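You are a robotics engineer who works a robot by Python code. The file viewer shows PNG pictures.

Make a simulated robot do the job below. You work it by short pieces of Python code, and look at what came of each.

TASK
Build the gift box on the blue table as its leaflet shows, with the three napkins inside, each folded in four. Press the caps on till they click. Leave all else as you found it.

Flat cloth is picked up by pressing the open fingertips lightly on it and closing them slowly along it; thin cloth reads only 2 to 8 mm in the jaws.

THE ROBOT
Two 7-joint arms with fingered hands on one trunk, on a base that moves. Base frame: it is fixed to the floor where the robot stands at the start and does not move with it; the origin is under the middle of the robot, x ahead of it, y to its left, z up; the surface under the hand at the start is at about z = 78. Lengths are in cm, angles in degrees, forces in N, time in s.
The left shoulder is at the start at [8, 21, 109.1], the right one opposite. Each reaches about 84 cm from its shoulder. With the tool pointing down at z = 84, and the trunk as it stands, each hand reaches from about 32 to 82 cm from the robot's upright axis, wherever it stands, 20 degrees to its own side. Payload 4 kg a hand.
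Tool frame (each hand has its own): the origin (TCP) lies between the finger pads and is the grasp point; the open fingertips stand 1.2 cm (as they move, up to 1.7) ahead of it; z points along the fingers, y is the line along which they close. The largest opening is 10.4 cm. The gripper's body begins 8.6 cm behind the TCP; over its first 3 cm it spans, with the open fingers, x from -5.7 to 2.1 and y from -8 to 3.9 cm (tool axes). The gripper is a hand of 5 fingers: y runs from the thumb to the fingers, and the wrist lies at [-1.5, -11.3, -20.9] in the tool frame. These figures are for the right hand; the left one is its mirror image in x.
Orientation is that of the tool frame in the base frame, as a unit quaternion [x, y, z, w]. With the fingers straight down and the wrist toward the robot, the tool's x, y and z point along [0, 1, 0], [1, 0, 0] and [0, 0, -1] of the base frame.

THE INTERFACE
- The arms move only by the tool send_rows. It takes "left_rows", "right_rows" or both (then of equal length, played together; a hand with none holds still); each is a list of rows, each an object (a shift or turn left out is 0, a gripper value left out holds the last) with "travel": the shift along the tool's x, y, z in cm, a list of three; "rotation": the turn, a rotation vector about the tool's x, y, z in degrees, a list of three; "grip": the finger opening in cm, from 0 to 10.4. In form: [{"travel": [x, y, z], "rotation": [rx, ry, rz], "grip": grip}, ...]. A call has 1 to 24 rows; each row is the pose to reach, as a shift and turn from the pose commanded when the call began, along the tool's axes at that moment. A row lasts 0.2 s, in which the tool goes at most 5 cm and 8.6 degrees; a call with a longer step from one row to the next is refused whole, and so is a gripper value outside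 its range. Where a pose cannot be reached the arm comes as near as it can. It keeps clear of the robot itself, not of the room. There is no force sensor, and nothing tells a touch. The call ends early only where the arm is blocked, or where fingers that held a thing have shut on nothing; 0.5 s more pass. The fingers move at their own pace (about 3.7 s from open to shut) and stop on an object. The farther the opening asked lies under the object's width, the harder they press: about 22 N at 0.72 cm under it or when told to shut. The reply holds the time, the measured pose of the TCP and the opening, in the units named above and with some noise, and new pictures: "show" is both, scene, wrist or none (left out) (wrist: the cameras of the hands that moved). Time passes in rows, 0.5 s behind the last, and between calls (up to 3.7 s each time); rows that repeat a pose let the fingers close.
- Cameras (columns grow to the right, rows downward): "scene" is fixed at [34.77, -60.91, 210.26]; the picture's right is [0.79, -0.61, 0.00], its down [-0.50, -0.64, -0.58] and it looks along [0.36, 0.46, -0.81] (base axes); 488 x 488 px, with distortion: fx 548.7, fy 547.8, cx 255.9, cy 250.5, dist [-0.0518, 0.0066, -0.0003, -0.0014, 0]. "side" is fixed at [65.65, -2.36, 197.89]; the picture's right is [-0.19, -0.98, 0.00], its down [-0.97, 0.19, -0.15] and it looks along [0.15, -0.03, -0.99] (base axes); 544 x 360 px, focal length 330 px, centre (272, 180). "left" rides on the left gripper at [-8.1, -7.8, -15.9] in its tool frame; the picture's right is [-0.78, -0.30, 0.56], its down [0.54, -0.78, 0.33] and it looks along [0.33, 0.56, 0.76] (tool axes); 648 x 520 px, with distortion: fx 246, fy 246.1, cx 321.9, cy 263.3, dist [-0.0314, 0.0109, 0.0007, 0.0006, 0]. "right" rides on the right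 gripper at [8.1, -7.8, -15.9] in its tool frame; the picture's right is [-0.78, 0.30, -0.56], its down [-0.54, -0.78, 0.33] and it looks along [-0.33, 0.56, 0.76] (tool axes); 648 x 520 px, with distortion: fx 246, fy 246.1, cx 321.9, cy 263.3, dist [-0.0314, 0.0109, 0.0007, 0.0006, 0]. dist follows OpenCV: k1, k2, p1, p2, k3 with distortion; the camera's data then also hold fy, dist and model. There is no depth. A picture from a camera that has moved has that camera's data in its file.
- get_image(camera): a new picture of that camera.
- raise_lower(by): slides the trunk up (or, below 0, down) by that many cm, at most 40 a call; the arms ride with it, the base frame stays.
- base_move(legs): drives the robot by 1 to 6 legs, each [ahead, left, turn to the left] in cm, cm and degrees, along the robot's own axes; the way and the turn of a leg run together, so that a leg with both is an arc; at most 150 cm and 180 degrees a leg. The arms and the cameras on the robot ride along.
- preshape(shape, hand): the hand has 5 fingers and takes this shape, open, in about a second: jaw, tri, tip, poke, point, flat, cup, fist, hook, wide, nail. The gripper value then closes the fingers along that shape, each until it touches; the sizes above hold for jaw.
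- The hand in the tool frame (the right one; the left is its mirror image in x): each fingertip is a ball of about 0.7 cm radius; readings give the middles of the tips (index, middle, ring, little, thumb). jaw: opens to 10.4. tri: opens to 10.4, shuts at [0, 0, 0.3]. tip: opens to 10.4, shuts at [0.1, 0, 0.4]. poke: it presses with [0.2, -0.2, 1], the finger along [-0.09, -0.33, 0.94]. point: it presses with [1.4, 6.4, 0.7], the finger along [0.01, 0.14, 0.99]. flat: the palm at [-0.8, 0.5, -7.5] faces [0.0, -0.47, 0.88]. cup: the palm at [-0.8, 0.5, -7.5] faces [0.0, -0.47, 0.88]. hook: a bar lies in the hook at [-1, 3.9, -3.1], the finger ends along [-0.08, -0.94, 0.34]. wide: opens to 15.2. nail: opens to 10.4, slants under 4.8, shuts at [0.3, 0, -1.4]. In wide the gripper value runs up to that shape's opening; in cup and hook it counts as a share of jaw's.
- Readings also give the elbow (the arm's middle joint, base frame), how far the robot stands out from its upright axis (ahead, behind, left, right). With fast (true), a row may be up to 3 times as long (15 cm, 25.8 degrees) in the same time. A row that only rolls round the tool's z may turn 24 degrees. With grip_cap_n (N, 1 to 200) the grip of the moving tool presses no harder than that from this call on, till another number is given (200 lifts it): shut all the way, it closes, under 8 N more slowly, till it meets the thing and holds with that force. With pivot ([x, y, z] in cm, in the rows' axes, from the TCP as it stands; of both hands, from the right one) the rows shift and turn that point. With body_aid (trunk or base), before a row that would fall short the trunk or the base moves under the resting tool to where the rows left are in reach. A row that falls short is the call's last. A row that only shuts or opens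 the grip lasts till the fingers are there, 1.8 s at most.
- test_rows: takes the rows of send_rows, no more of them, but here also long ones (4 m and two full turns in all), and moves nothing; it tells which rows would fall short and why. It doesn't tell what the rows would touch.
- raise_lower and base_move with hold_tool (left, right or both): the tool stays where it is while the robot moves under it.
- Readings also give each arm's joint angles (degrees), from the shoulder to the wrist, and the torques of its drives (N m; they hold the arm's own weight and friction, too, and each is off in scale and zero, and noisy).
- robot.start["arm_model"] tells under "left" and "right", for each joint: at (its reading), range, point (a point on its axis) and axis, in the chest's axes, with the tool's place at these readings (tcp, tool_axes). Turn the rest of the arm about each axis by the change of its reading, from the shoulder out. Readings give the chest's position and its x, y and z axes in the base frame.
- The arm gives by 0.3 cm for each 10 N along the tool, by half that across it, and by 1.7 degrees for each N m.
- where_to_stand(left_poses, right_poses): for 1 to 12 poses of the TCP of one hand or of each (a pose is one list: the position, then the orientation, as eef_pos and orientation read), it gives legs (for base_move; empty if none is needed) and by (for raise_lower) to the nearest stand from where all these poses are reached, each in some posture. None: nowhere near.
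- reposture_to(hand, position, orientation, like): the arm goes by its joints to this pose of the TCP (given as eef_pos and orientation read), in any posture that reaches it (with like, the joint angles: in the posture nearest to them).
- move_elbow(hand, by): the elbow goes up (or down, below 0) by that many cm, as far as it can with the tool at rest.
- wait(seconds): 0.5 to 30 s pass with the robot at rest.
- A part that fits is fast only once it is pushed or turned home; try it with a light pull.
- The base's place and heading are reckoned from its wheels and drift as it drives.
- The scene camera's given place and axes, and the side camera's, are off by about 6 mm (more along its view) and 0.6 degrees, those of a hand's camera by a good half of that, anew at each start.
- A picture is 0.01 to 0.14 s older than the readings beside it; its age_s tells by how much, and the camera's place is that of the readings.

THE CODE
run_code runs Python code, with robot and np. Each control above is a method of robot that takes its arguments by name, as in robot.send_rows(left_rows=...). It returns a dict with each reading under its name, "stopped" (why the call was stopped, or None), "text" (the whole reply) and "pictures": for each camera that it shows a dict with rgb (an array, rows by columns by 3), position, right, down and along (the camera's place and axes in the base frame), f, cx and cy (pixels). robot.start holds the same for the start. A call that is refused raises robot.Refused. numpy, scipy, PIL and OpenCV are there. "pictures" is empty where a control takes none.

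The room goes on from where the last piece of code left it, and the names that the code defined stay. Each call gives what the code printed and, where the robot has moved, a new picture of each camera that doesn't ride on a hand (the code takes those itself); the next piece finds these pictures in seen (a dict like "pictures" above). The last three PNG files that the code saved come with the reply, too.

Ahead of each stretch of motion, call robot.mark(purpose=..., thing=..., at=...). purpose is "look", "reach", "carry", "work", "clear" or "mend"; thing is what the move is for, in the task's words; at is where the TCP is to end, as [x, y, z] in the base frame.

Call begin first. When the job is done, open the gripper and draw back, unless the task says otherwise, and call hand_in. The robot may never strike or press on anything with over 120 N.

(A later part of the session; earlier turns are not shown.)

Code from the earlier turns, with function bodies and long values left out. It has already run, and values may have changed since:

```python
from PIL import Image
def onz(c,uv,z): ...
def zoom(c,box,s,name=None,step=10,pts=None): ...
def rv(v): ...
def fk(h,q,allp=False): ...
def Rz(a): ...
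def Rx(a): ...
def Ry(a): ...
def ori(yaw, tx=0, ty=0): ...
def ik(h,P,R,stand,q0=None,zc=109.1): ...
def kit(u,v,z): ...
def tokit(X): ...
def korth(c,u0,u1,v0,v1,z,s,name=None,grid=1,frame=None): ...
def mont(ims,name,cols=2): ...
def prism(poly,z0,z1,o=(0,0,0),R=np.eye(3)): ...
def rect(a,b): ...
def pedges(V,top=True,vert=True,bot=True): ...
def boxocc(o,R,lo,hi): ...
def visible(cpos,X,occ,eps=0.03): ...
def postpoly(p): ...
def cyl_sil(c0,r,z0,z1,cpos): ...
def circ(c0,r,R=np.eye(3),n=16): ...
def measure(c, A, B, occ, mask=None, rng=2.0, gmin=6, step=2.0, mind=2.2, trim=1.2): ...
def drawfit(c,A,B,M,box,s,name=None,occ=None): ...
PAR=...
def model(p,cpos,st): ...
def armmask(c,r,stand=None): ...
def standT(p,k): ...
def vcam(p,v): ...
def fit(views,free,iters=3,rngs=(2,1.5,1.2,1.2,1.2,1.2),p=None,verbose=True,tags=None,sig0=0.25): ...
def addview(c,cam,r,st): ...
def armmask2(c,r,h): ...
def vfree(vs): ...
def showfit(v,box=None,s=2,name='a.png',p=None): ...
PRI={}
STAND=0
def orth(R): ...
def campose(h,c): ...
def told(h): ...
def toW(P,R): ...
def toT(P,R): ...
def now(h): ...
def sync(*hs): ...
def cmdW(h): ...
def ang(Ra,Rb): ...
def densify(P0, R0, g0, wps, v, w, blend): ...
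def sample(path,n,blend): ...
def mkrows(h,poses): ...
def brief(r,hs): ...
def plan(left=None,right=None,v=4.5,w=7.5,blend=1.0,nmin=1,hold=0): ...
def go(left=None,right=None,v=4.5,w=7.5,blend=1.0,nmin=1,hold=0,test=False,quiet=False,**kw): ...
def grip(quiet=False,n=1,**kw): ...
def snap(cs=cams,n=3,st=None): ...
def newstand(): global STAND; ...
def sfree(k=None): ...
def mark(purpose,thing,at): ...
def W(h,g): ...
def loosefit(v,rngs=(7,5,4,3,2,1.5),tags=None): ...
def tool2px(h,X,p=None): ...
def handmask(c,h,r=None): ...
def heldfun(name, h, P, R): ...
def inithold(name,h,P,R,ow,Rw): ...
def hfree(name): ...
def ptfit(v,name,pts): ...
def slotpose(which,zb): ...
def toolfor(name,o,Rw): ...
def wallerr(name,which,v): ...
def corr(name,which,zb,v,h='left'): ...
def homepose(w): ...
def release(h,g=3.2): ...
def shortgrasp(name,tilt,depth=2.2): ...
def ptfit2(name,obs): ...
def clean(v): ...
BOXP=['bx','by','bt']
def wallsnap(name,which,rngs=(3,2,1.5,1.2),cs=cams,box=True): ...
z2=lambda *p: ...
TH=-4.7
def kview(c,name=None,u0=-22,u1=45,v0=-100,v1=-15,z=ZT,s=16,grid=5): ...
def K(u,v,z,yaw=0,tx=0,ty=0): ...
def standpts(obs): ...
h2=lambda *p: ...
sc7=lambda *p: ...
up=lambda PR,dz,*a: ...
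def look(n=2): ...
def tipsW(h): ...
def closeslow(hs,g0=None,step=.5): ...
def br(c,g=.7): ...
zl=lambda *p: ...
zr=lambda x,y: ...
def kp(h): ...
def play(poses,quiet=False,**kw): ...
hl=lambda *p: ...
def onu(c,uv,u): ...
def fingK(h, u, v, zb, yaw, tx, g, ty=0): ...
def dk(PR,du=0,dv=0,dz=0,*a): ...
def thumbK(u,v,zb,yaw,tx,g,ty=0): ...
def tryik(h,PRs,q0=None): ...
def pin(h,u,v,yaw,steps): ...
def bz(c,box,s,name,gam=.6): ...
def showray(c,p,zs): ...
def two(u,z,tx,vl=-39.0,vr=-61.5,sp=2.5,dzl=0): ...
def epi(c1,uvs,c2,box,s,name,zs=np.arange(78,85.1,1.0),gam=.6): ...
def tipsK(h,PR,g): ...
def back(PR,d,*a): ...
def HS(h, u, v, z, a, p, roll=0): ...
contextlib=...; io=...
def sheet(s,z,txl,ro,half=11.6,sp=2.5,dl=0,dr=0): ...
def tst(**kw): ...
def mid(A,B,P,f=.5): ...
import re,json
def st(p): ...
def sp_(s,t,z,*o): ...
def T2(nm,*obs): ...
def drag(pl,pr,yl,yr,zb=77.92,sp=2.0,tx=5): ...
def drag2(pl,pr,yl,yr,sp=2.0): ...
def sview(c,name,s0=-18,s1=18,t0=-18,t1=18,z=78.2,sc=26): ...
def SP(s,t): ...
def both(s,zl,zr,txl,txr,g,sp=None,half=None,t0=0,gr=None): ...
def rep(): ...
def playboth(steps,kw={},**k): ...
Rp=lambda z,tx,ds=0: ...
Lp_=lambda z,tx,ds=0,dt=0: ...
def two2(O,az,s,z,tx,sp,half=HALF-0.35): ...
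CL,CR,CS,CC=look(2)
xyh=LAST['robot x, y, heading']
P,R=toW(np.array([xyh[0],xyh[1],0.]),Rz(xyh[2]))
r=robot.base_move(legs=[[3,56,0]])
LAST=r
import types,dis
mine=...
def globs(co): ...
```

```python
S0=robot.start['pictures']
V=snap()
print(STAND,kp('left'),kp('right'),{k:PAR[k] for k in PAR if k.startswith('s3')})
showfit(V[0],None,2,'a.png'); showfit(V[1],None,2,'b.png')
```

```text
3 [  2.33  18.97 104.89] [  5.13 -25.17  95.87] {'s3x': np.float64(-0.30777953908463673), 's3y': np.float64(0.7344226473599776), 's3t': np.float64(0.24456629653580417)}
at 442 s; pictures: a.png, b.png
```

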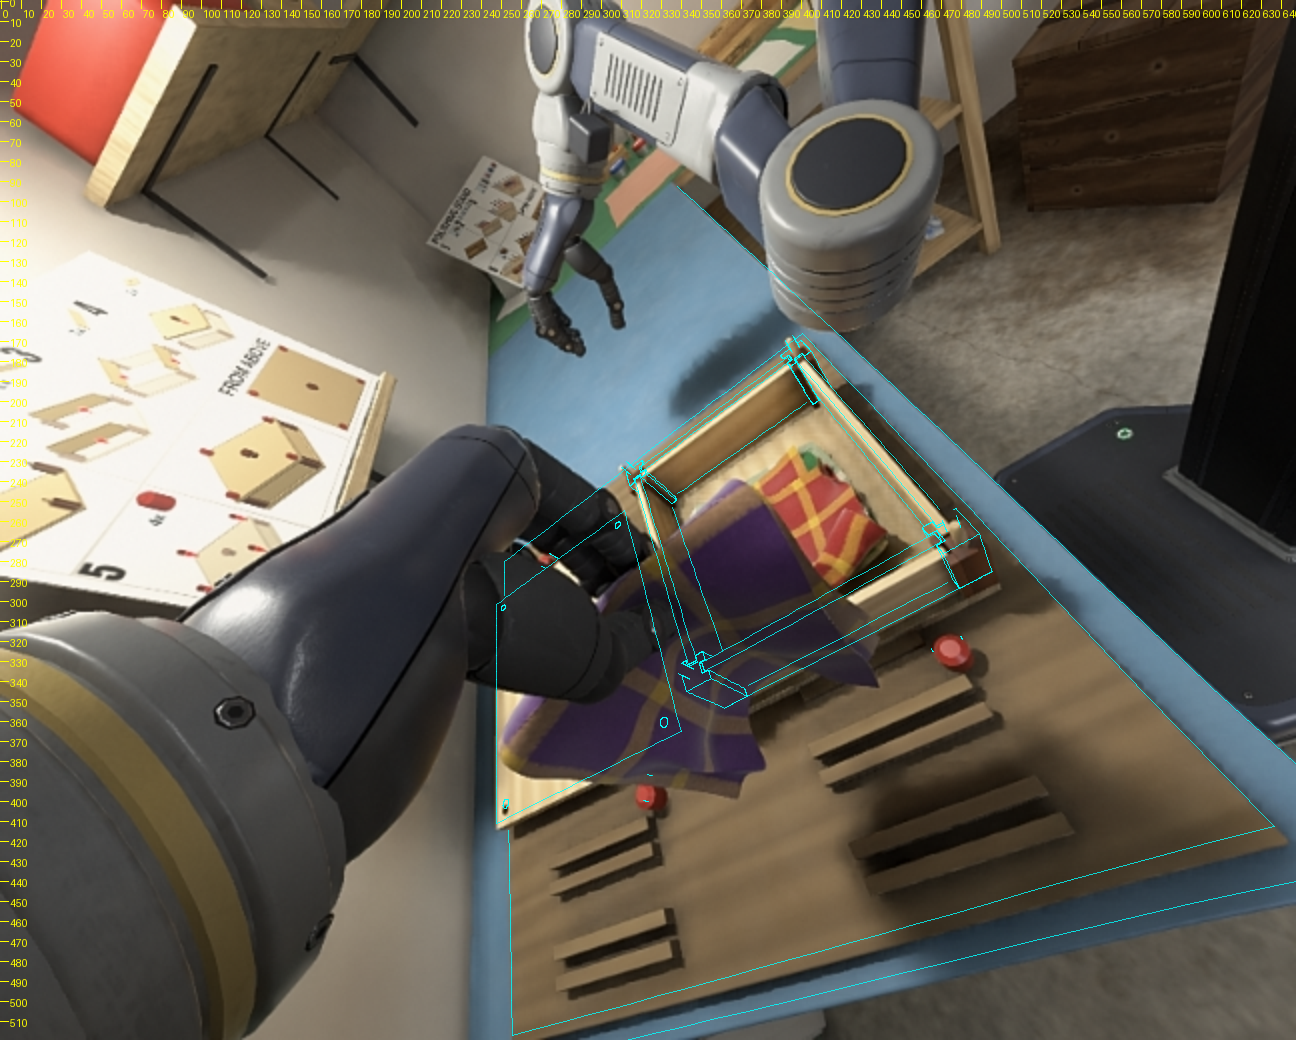

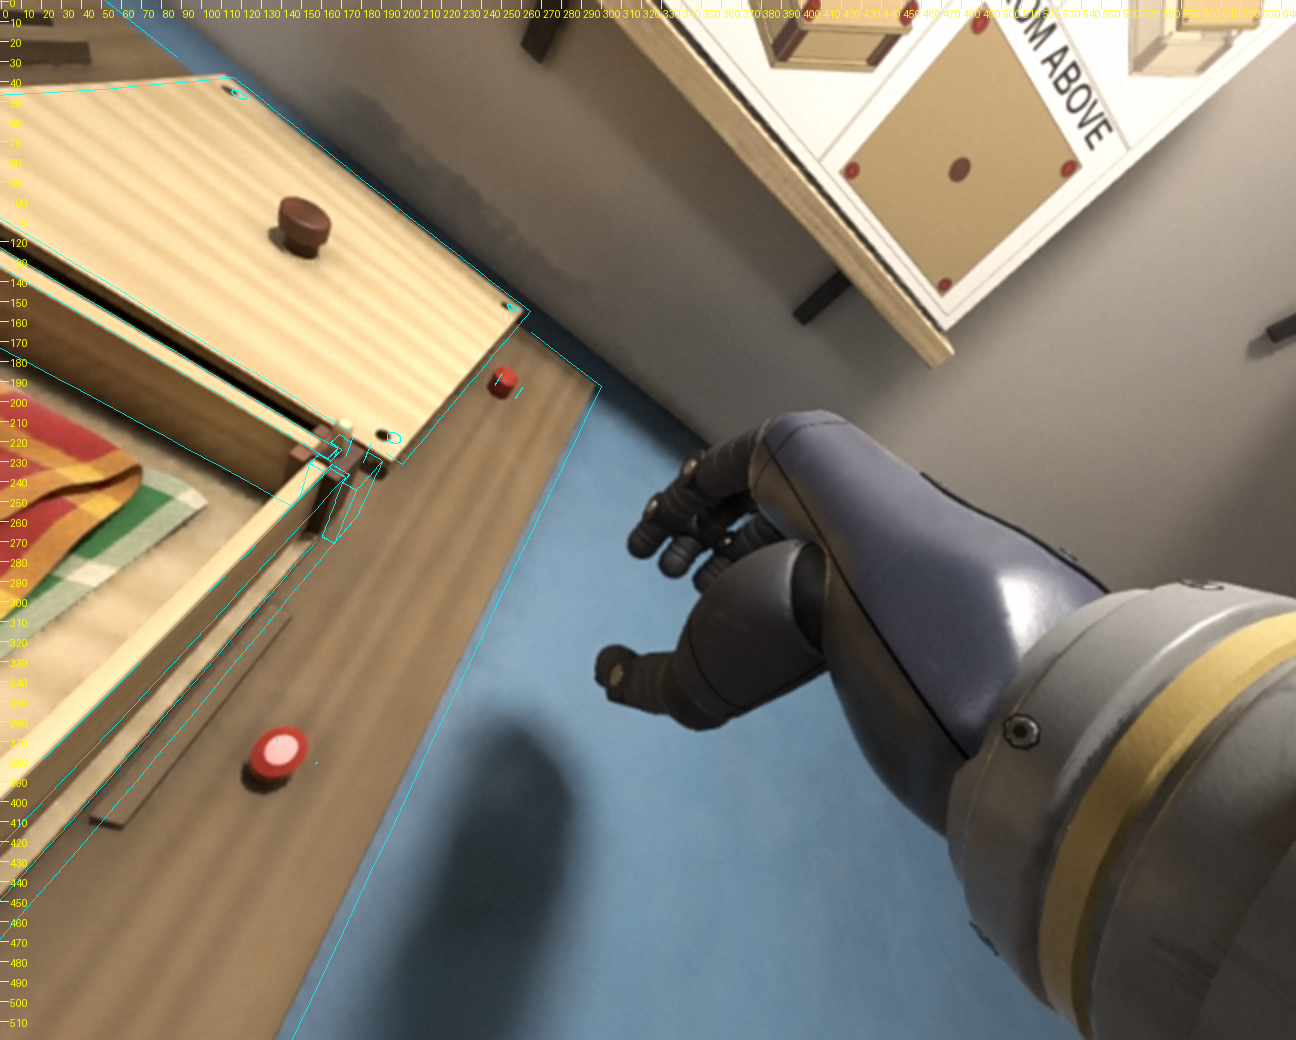

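```python
lid=lambda a,b,z=None:np.r_[np.array([PAR['lx'],PAR['ly']])+(Rz(PAR['lt'])@np.array([a,b,0]))[:2],PAR['zl'] if z is None else z]
standpts([(V[1],lid(10.5,12.5),(115,44)),(V[1],lid(10.5,-12.5),(252.5,152)),(V[1],lid(-10.5,-12.5),(191,217)),(V[0],lid(10.5,12.5),(252,405)),(V[0],np.r_[PAR['cNLx'],PAR['cNLy'],81.38],(475,324)),(V[1],np.r_[PAR['cNRx'],PAR['cNRy'],81.38],(140,374))])
fit(V[:2],sfree()+vfree(V[:2]),iters=5,rngs=(3,2,1.5,1.2,1.2))
print({k:round(float(PAR[k]),3) for k in PAR if k.startswith('s3')},kp('left'),kp('right'))
showfit(V[0],(230,150,648,520),3,'a.png'); showfit(V[1],(0,20,320,420),3,'b.png')
```

```text
[-0.21  0.05  0.45] [-0.13 -0.16  0.32 -0.03  0.5  -0.41  0.73 -0.96  0.48  0.06 -0.18 -0.4 ]
left94:1016/0.30 right95:1259/0.26
s3x=-0.53(0.04), s3y=-0.24(0.04), s3t=0.30(0.04)
{'s3x': -0.534, 's3y': -0.242, 's3t': 0.297} [  2.16  17.98 104.89] [  5.   -26.16  95.87]
at 442 s; pictures: a.png, b.png
```

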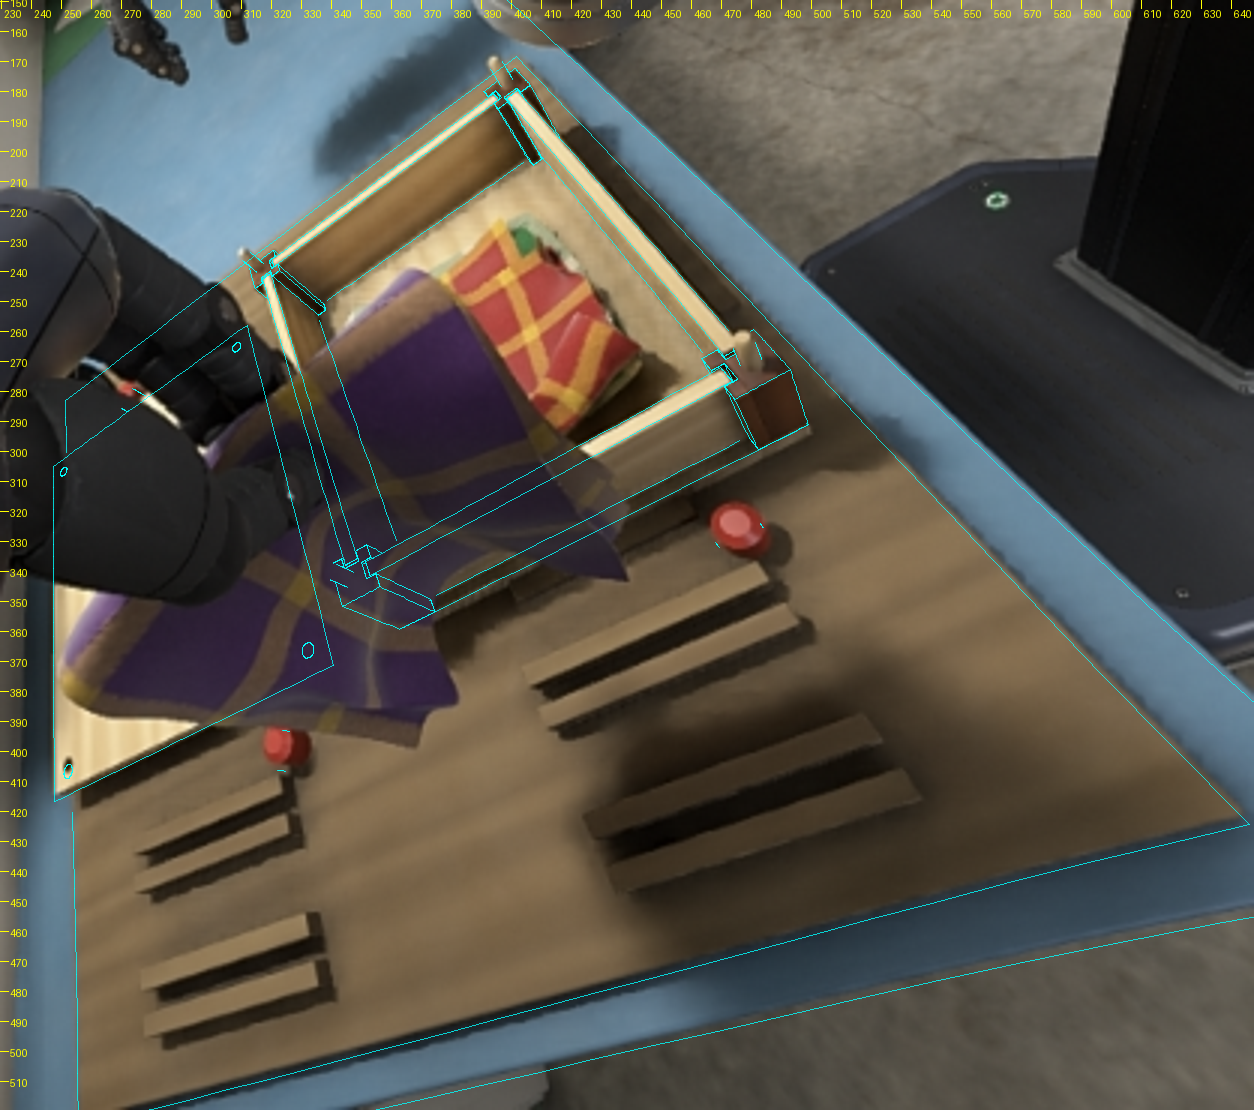

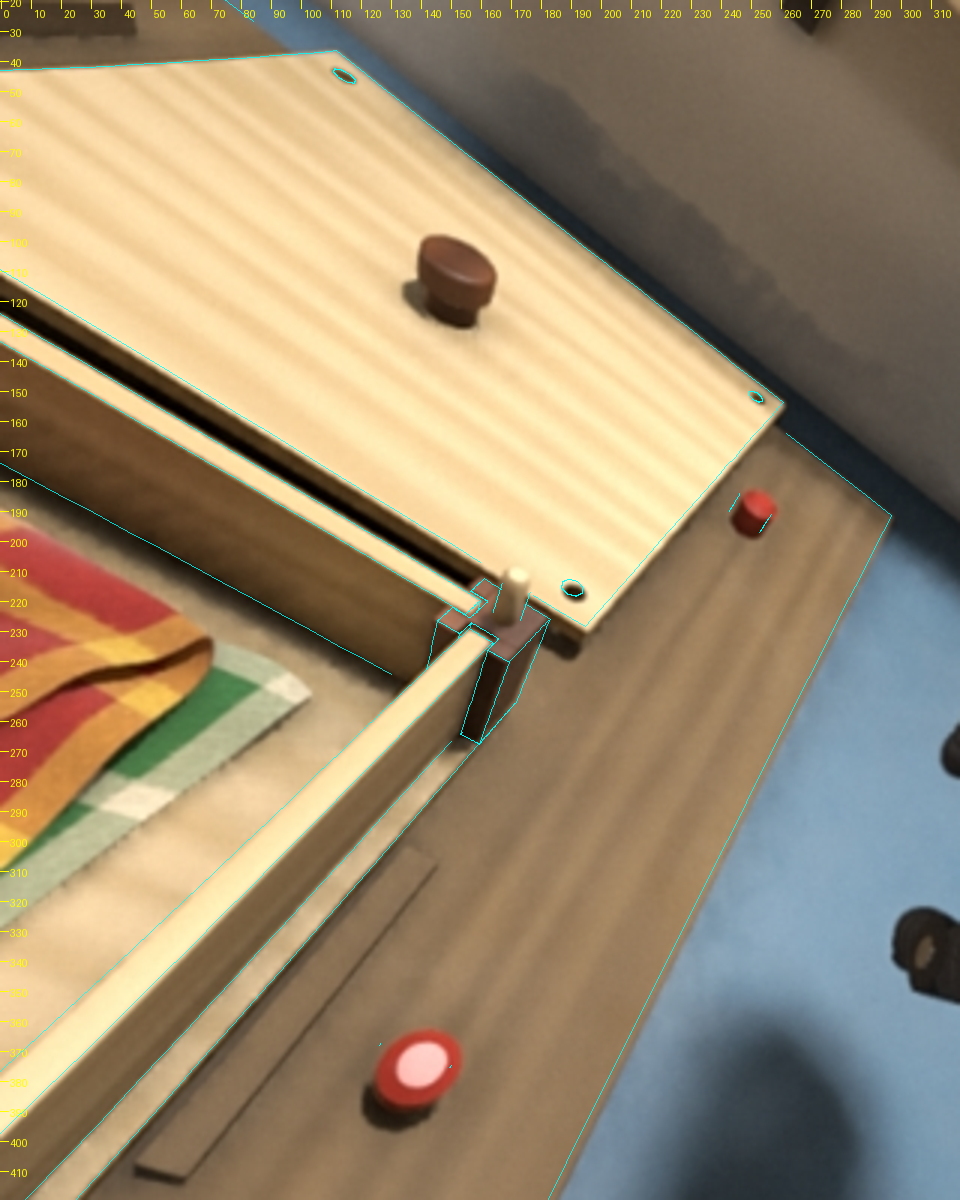

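```python
print(LAST['right_elbow'],tokit(np.array(LAST['right_elbow'])))
Y=-92
Lw=[K(0,19.3,100.5,Y,-6,0)+(0,2.0),K(-0.4,17,98.3,Y,-3,0)+(0,2.0),K(-0.4,12,95.5,Y,0,0)+(0,2.2),K(-0.4,5,92,Y,0,0)+(0,2.0),K(-0.4,0,89.7,Y,0,0)+(0,2.0),K(-0.4,-4.4,87.0,Y,2,0)+(0,1.5),K(-0.4,-7.3,84.3,Y,5,0)+(0,1.2)]
s=io.StringIO()
with contextlib.redirect_stdout(s): go(left=Lw,test=True)
print(s.getvalue()[:400])
if 'every row' in s.getvalue():
    mark('carry','purple napkin into the box',Lw[-1][0])
    go(left=Lw)
    CL,CR,CS,CC=look(2)
    mont([zoom(CL,(200,150,560,480),2.8),zoom(CR,(0,150,250,480),2.8)],'a.png',2)
    mont([zoom(CS,(195,180,335,280),7),zoom(CC,(130,230,290,370),5)],'b.png',2)
```

```text
[54.0, 4.9, 101.3] [-14.81  -0.97 101.3 ]
21 rows; every row is in reach
left fingertips at the last pose, as now bent (base frame): [[67.6, -3.2, 83.9], [69.4, -3.2, 84.0], [71.1, -3.0, 84.4], [72.5, -3.3, 85.7], [68.3, -1.9, 84.4]]

t=447.4 stopped=None
 left: uvz=[-0.39 -7.27 84.26] err=[ 0.01  0.03 -0.04] open=0.18 q=[21, 77, -81, 93, 89, -69, -24]
at 447 s; pictures: scene, side, b.png
```

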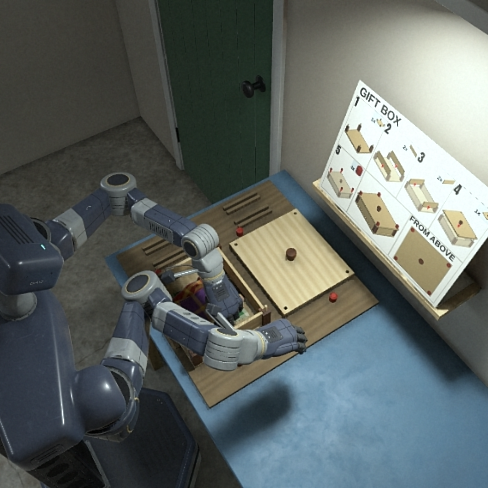

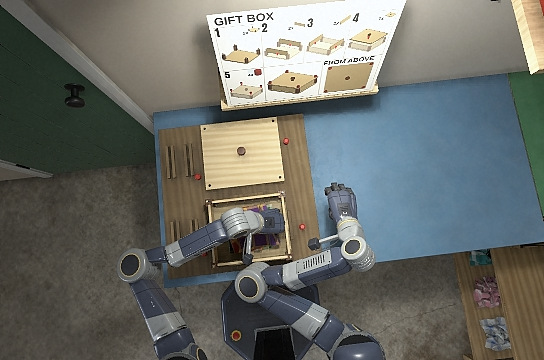

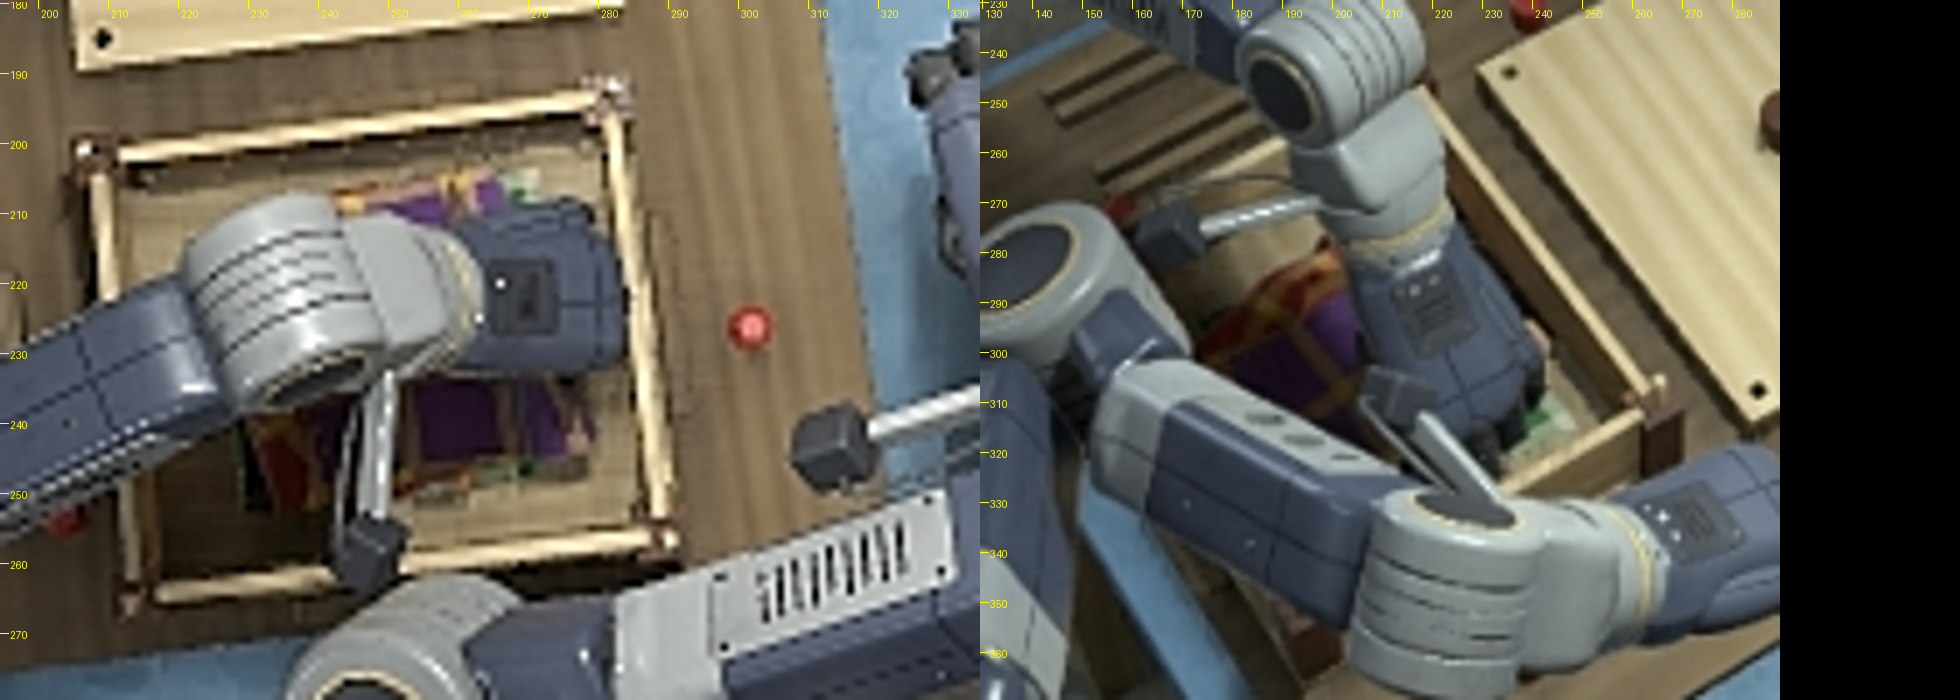

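```python
bz(CL,(180,150,600,520),3,'a.png',.7); bz(CR,(0,100,220,420),3,'b.png',.7)
```

```text
at 447 s; pictures: a.png, b.png
```

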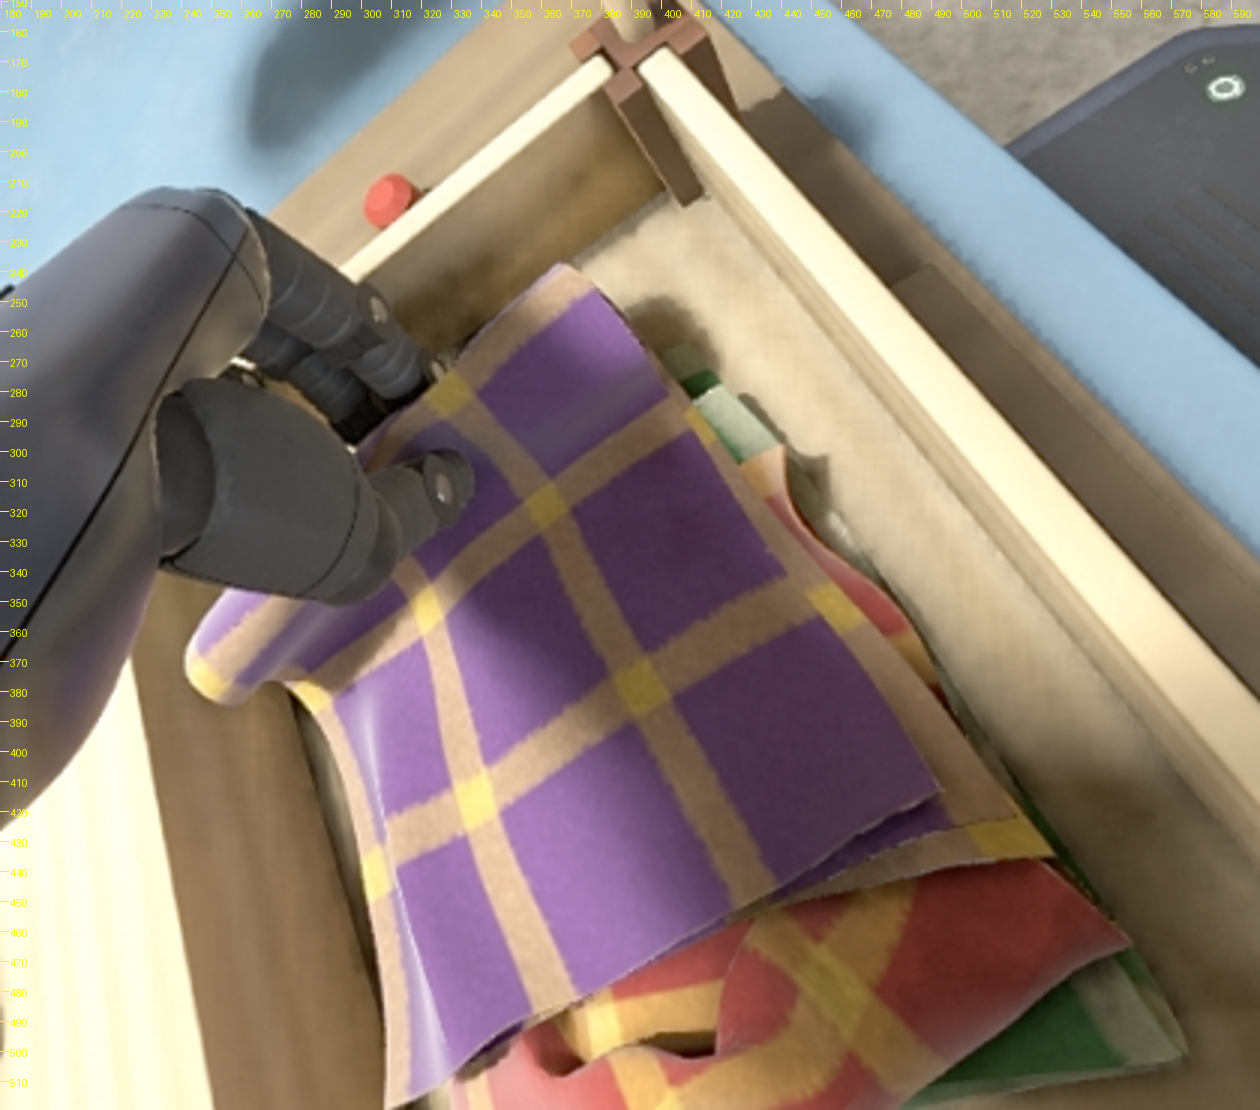

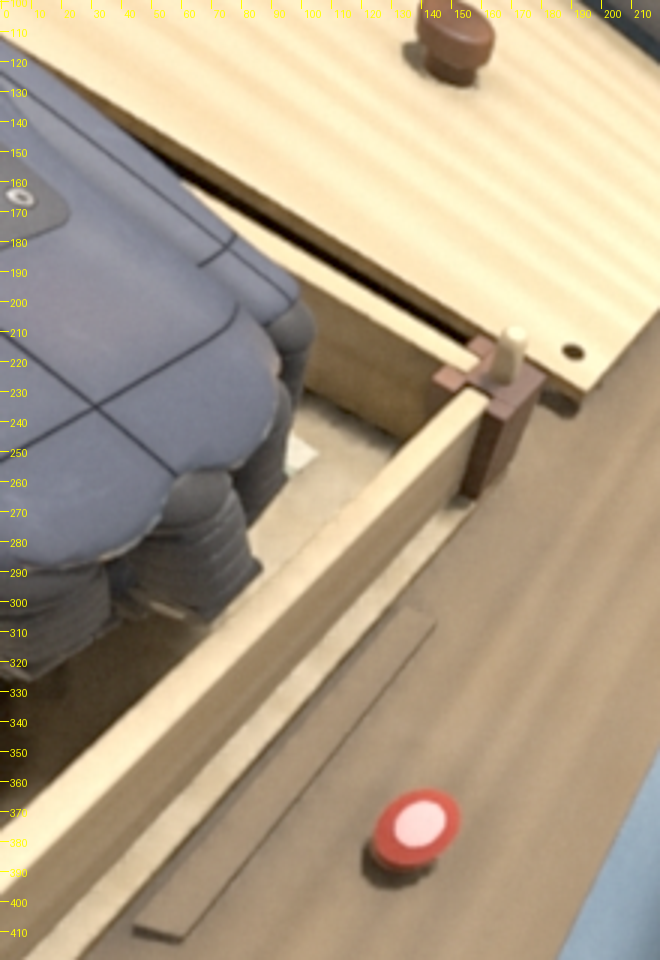

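```python
PR=K(-0.4,-7.6,83.6,-92,7,0)
go(left=[PR+(0,1.0)],quiet=True)
mark('clear','purple napkin',kit(18,3,95))
play({'left':[toT(*PR)+(g,) for g in (1.2,2.2)]},quiet=True,grip_cap_n=200)
Lw=[K(-0.2,-7.2,88,-92,4,0)+(2.5,1.5),K(4,-3,94,-75,0,0)+(3.2,3.0),K(17,1,95,-25,-3,0)+(4.5,3.5)]
tst(left=Lw)
go(left=Lw)
CL,CR,CS,CC=look(3)
mont([zoom(CS,(195,180,335,280),7),zoom(CC,(130,230,290,370),5)],'b.png',2)
mont([Image.fromarray(CL['rgb']),Image.fromarray(CR['rgb'])],'a.png',2)
```

```text
['13 rows; every row is in reach']
t=453.0 stopped=None
 left: uvz=[16.98  0.94 94.97] err=[-0.02 -0.06 -0.03] open=4.44 q=[27, 92, -77, 84, 68, -69, 34]
at 453 s; pictures: scene, side, b.png, a.png
```

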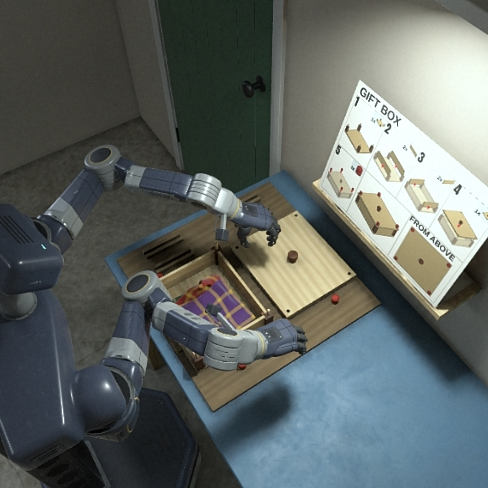

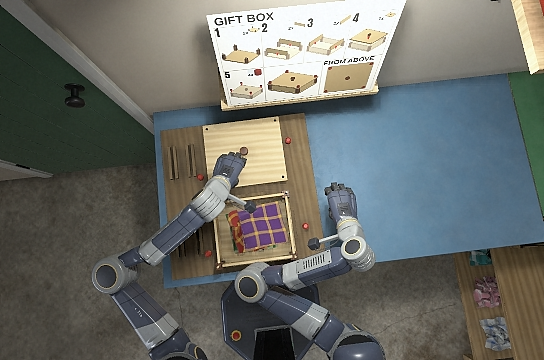

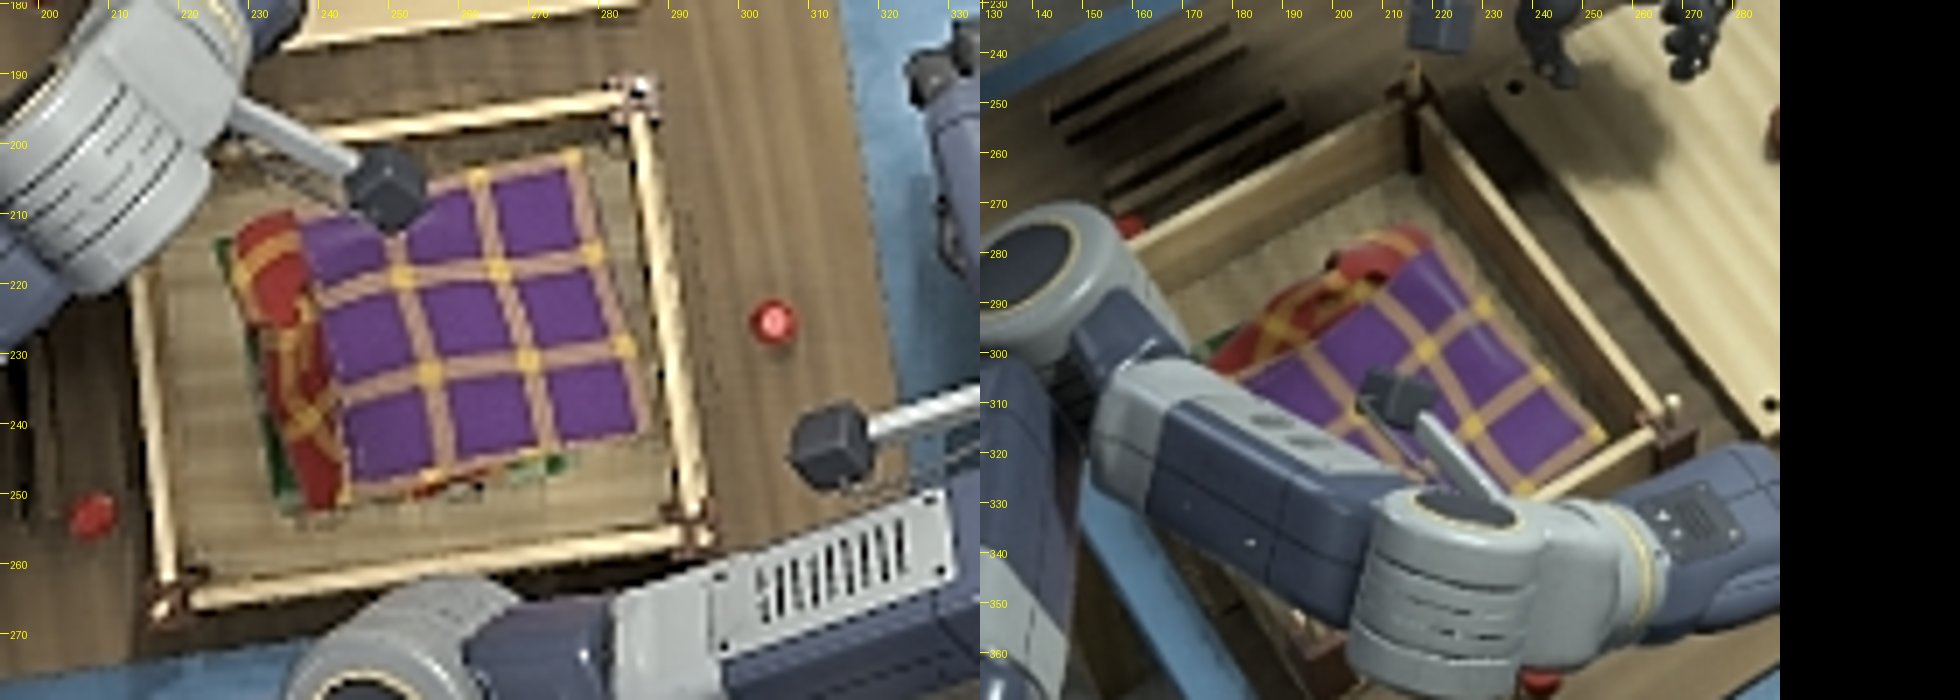

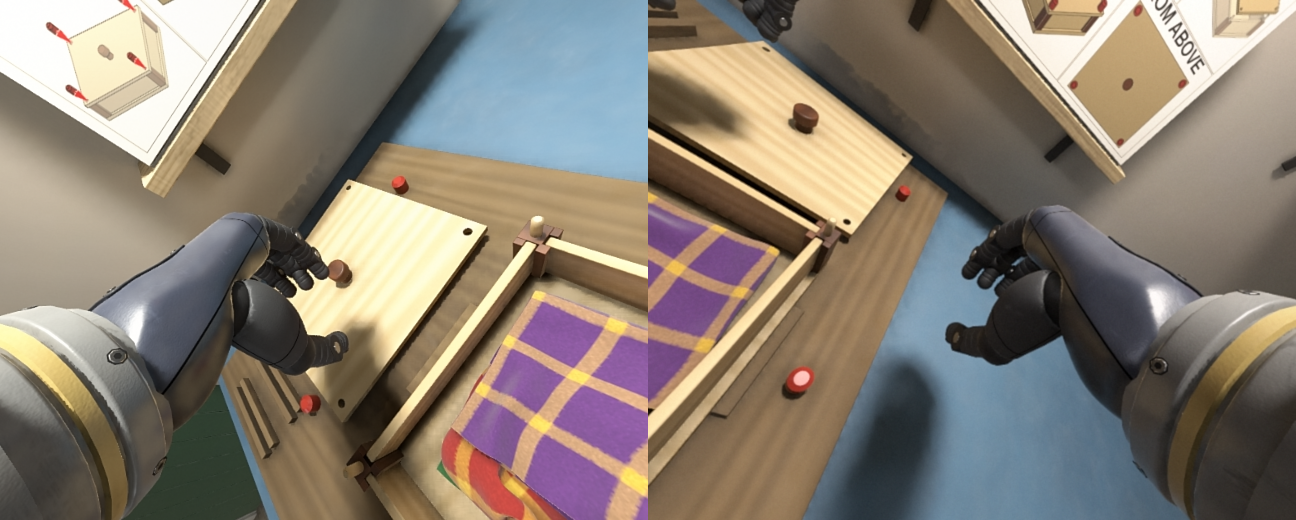

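```python
PAR0=dict(PAR)
dd=Rz(TH)@np.array([0.05,-1.2,0])
for n_ in ('b','l','k','cNL','cFL','cNR','cFR'): PAR[n_+'x']+=dd[0]; PAR[n_+'y']+=dd[1]
MOV=[n_+c_ for n_ in ('b','l','k') for c_ in 'xyt']+[n_+c_ for n_ in ('cNL','cFL','cNR','cFR') for c_ in 'xy']
print({k:PRI.get(k) for k in MOV}); print(BOXP)
V=snap()
print({k:PRI[k] for k in PRI if k.startswith('s3')})
```

```text
{'bx': None, 'by': None, 'bt': None, 'lx': None, 'ly': None, 'lt': None, 'kx': None, 'ky': None, 'kt': None, 'cNLx': None, 'cNLy': None, 'cFLx': None, 'cFLy': None, 'cNRx': None, 'cNRy': None, 'cFRx': None, 'cFRy': None}
['bx', 'by', 'bt']
{'s3x': (np.float64(-0.21443907894576894), 0.5), 's3y': (np.float64(0.05231654951914257), 0.5), 's3t': (np.float64(0.4452986580700161), 0.5)}
at 453 s; pictures: none, as the robot has not moved
```

```python
fit(V,MOV+vfree(V[:2]),iters=6,rngs=(3,2.5,2,1.5,1.2,1.2))
for n_ in ('b','l','k','cNL','cFL','cNR','cFR'):
    d_=Rz(-TH)@np.array([PAR[n_+'x']-PAR0[n_+'x'],PAR[n_+'y']-PAR0[n_+'y'],0]); print(n_,np.round(d_[:2],2), round(PAR[n_+'t']-PAR0[n_+'t'],2) if n_+'t' in PAR else '')
showfit(V[0],(250,130,648,520),3,'a.png'); showfit(V[1],(0,20,320,420),3,'b.png'); showfit(V[2],(150,100,340,290),5,'c.png')
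```

```text
left98:1665/0.23 right99:886/0.51 side100:518/0.17 scene101:685/0.20
bx=68.83(0.01), by=3.51(0.01), bt=-4.48(0.04), lx=95.99(0.01), ly=1.61(0.01), lt=-3.81(0.03), kx=82.30(0.05), ky=5.70(0.03), kt=-3.99(0.09), cNLx=63.34(3.00), cNLy=27.25(3.00), cFLx=92.27(0.88), cFLy=20.63(0.92), cNRx=66.20(3.00), cNRy=-14.35(3.00), cFRx=97.56(0.06), cFRy=-14.76(0.02)
b [ 0.1  -1.14] 0.38
l [-0.18 -0.95] 0.86
k [-0.17 -0.99] 0.68
cNL [-1.15  5.46] 
cFL [1.22 1.07] 
cNR [ 0.05 -1.2 ] 
cFR [ 0.08 -0.82]
at 453 s; pictures: a.png, b.png, c.png
```

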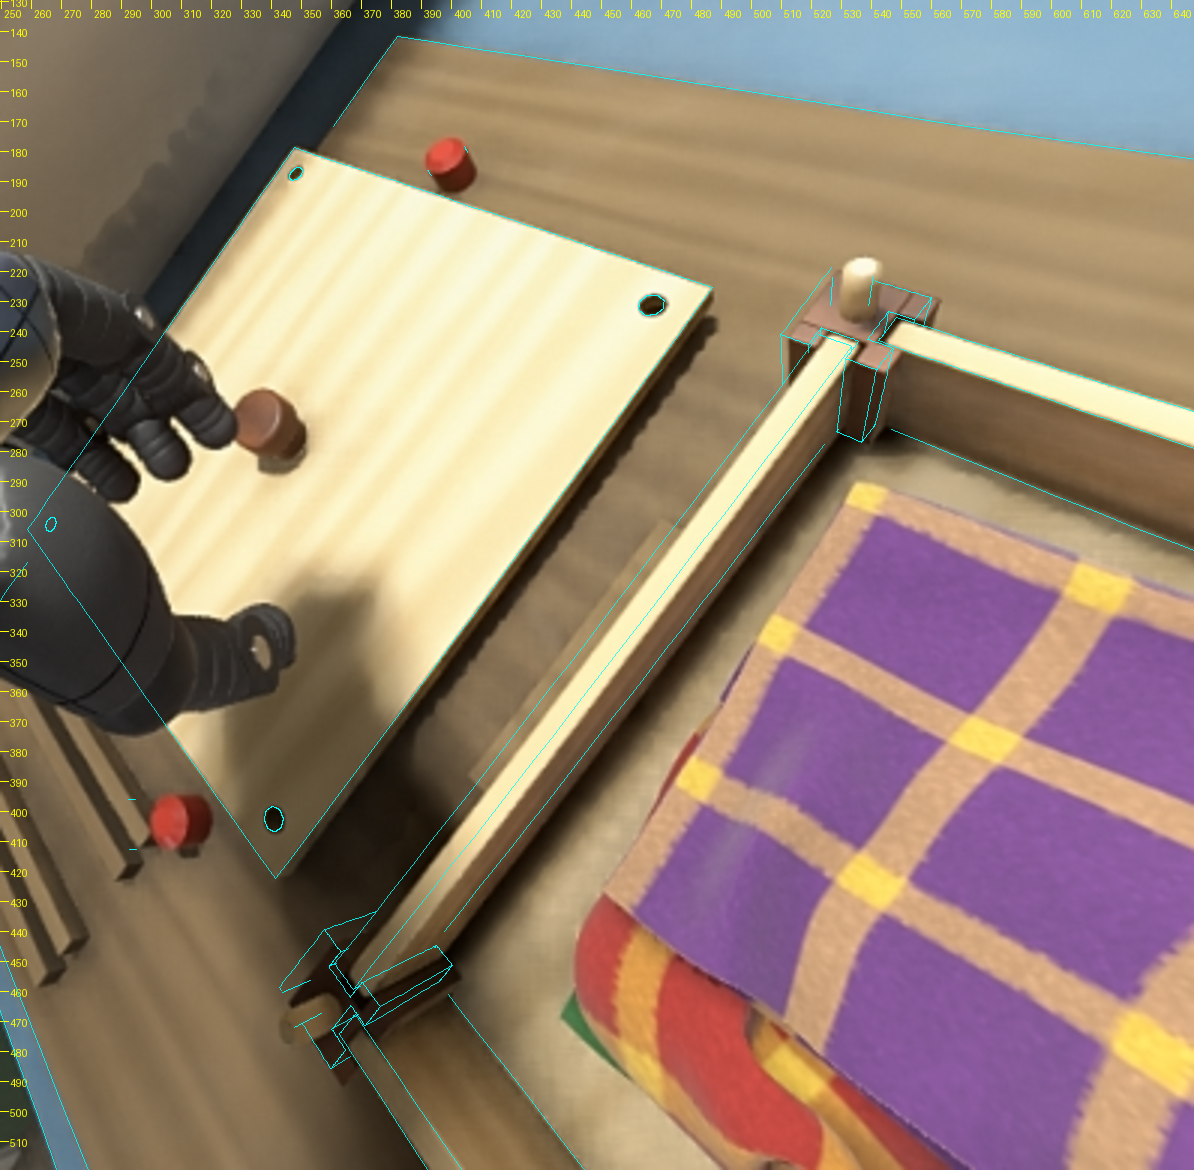

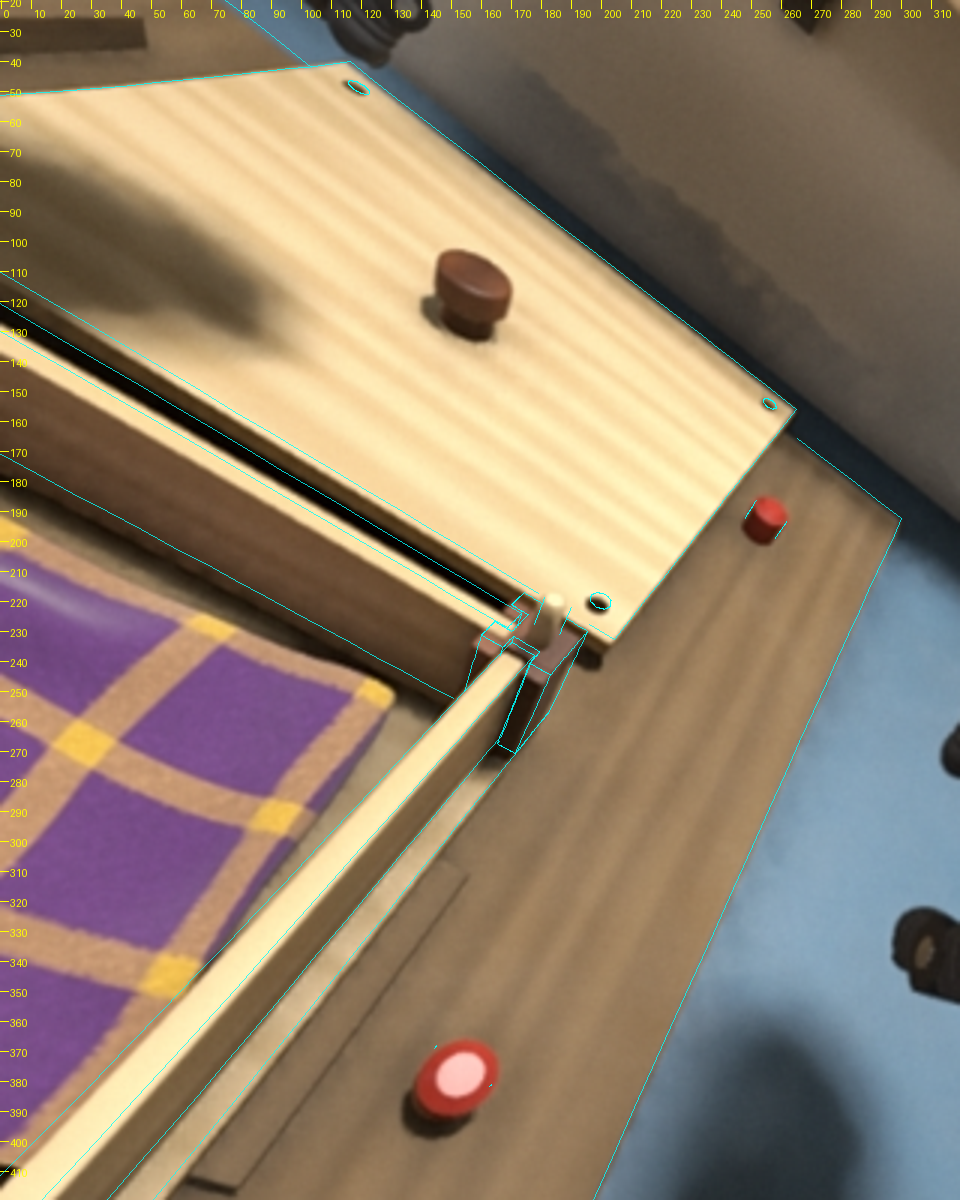

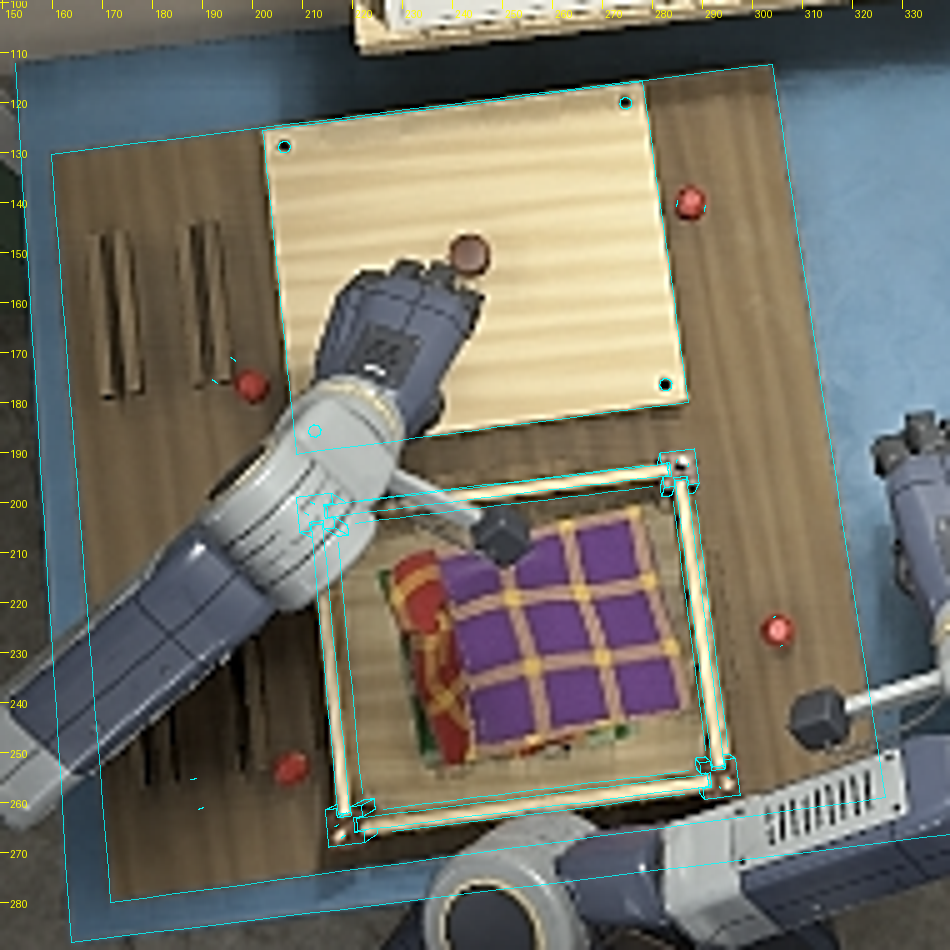

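```python
dth=PAR['lt']-PAR0['lt']; l0=np.array([PAR0['lx'],PAR0['ly'],0]); l1=np.array([PAR['lx'],PAR['ly'],0])
for n_ in ('b','k','cNL','cFL','cNR','cFR'):
    q_=l1+Rz(dth)@(np.array([PAR0[n_+'x'],PAR0[n_+'y'],0])-l0); PAR[n_+'x'],PAR[n_+'y']=q_[:2]
    if n_+'t' in PAR: PAR[n_+'t']=PAR0[n_+'t']+dth
for k in vfree(V[:2]): PAR[k]=0.
fit(V,[n_+c_ for n_ in ('b','l','k') for c_ in 'xyt']+vfree(V[:2]),iters=6,rngs=(2.5,2,1.5,1.2,1.2,1.2))
for n_ in ('b','l','k','cNL','cFL','cNR','cFR'):
    d_=Rz(-TH)@np.array([PAR[n_+'x']-PAR0[n_+'x'],PAR[n_+'y']-PAR0[n_+'y'],0]); print(n_,np.round(d_[:2],2), round(PAR[n_+'t']-PAR0[n_+'t'],2) if n_+'t' in PAR else '')
print({k:round(float(PAR[k]),2) for k in vfree(V[:2])})
showfit(V[0],(250,130,648,520),3,'a.png'); showfit(V[1],(0,20,320,420),3,'b.png')
```

```text
left98:2054/0.24 right99:1622/0.17 side100:563/0.17 scene101:686/0.14
bx=68.64(0.01), by=3.49(0.01), bt=-4.04(0.03), lx=96.06(0.01), ly=1.62(0.01), lt=-3.90(0.03), kx=82.32(0.04), ky=5.71(0.03), kt=-3.97(0.09)
b [-0.1  -1.17] 0.82
l [-0.11 -0.95] 0.77
k [-0.15 -0.98] 0.71
cNL [-0.42 -1.46] 
cFL [-0.43 -1.05] 
cNR [ 0.1  -1.38] 
cFR [ 0.07 -0.91] 
{'v98_0': 0.27, 'v98_1': 0.24, 'v98_2': -0.02, 'v98_3': 0.19, 'v98_4': -0.06, 'v98_5': 0.04, 'v99_0': 0.26, 'v99_1': 0.28, 'v99_2': 0.07, 'v99_3': 0.03, 'v99_4': -0.14, 'v99_5': -0.05}
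at 453 s; pictures: a.png, b.png
```

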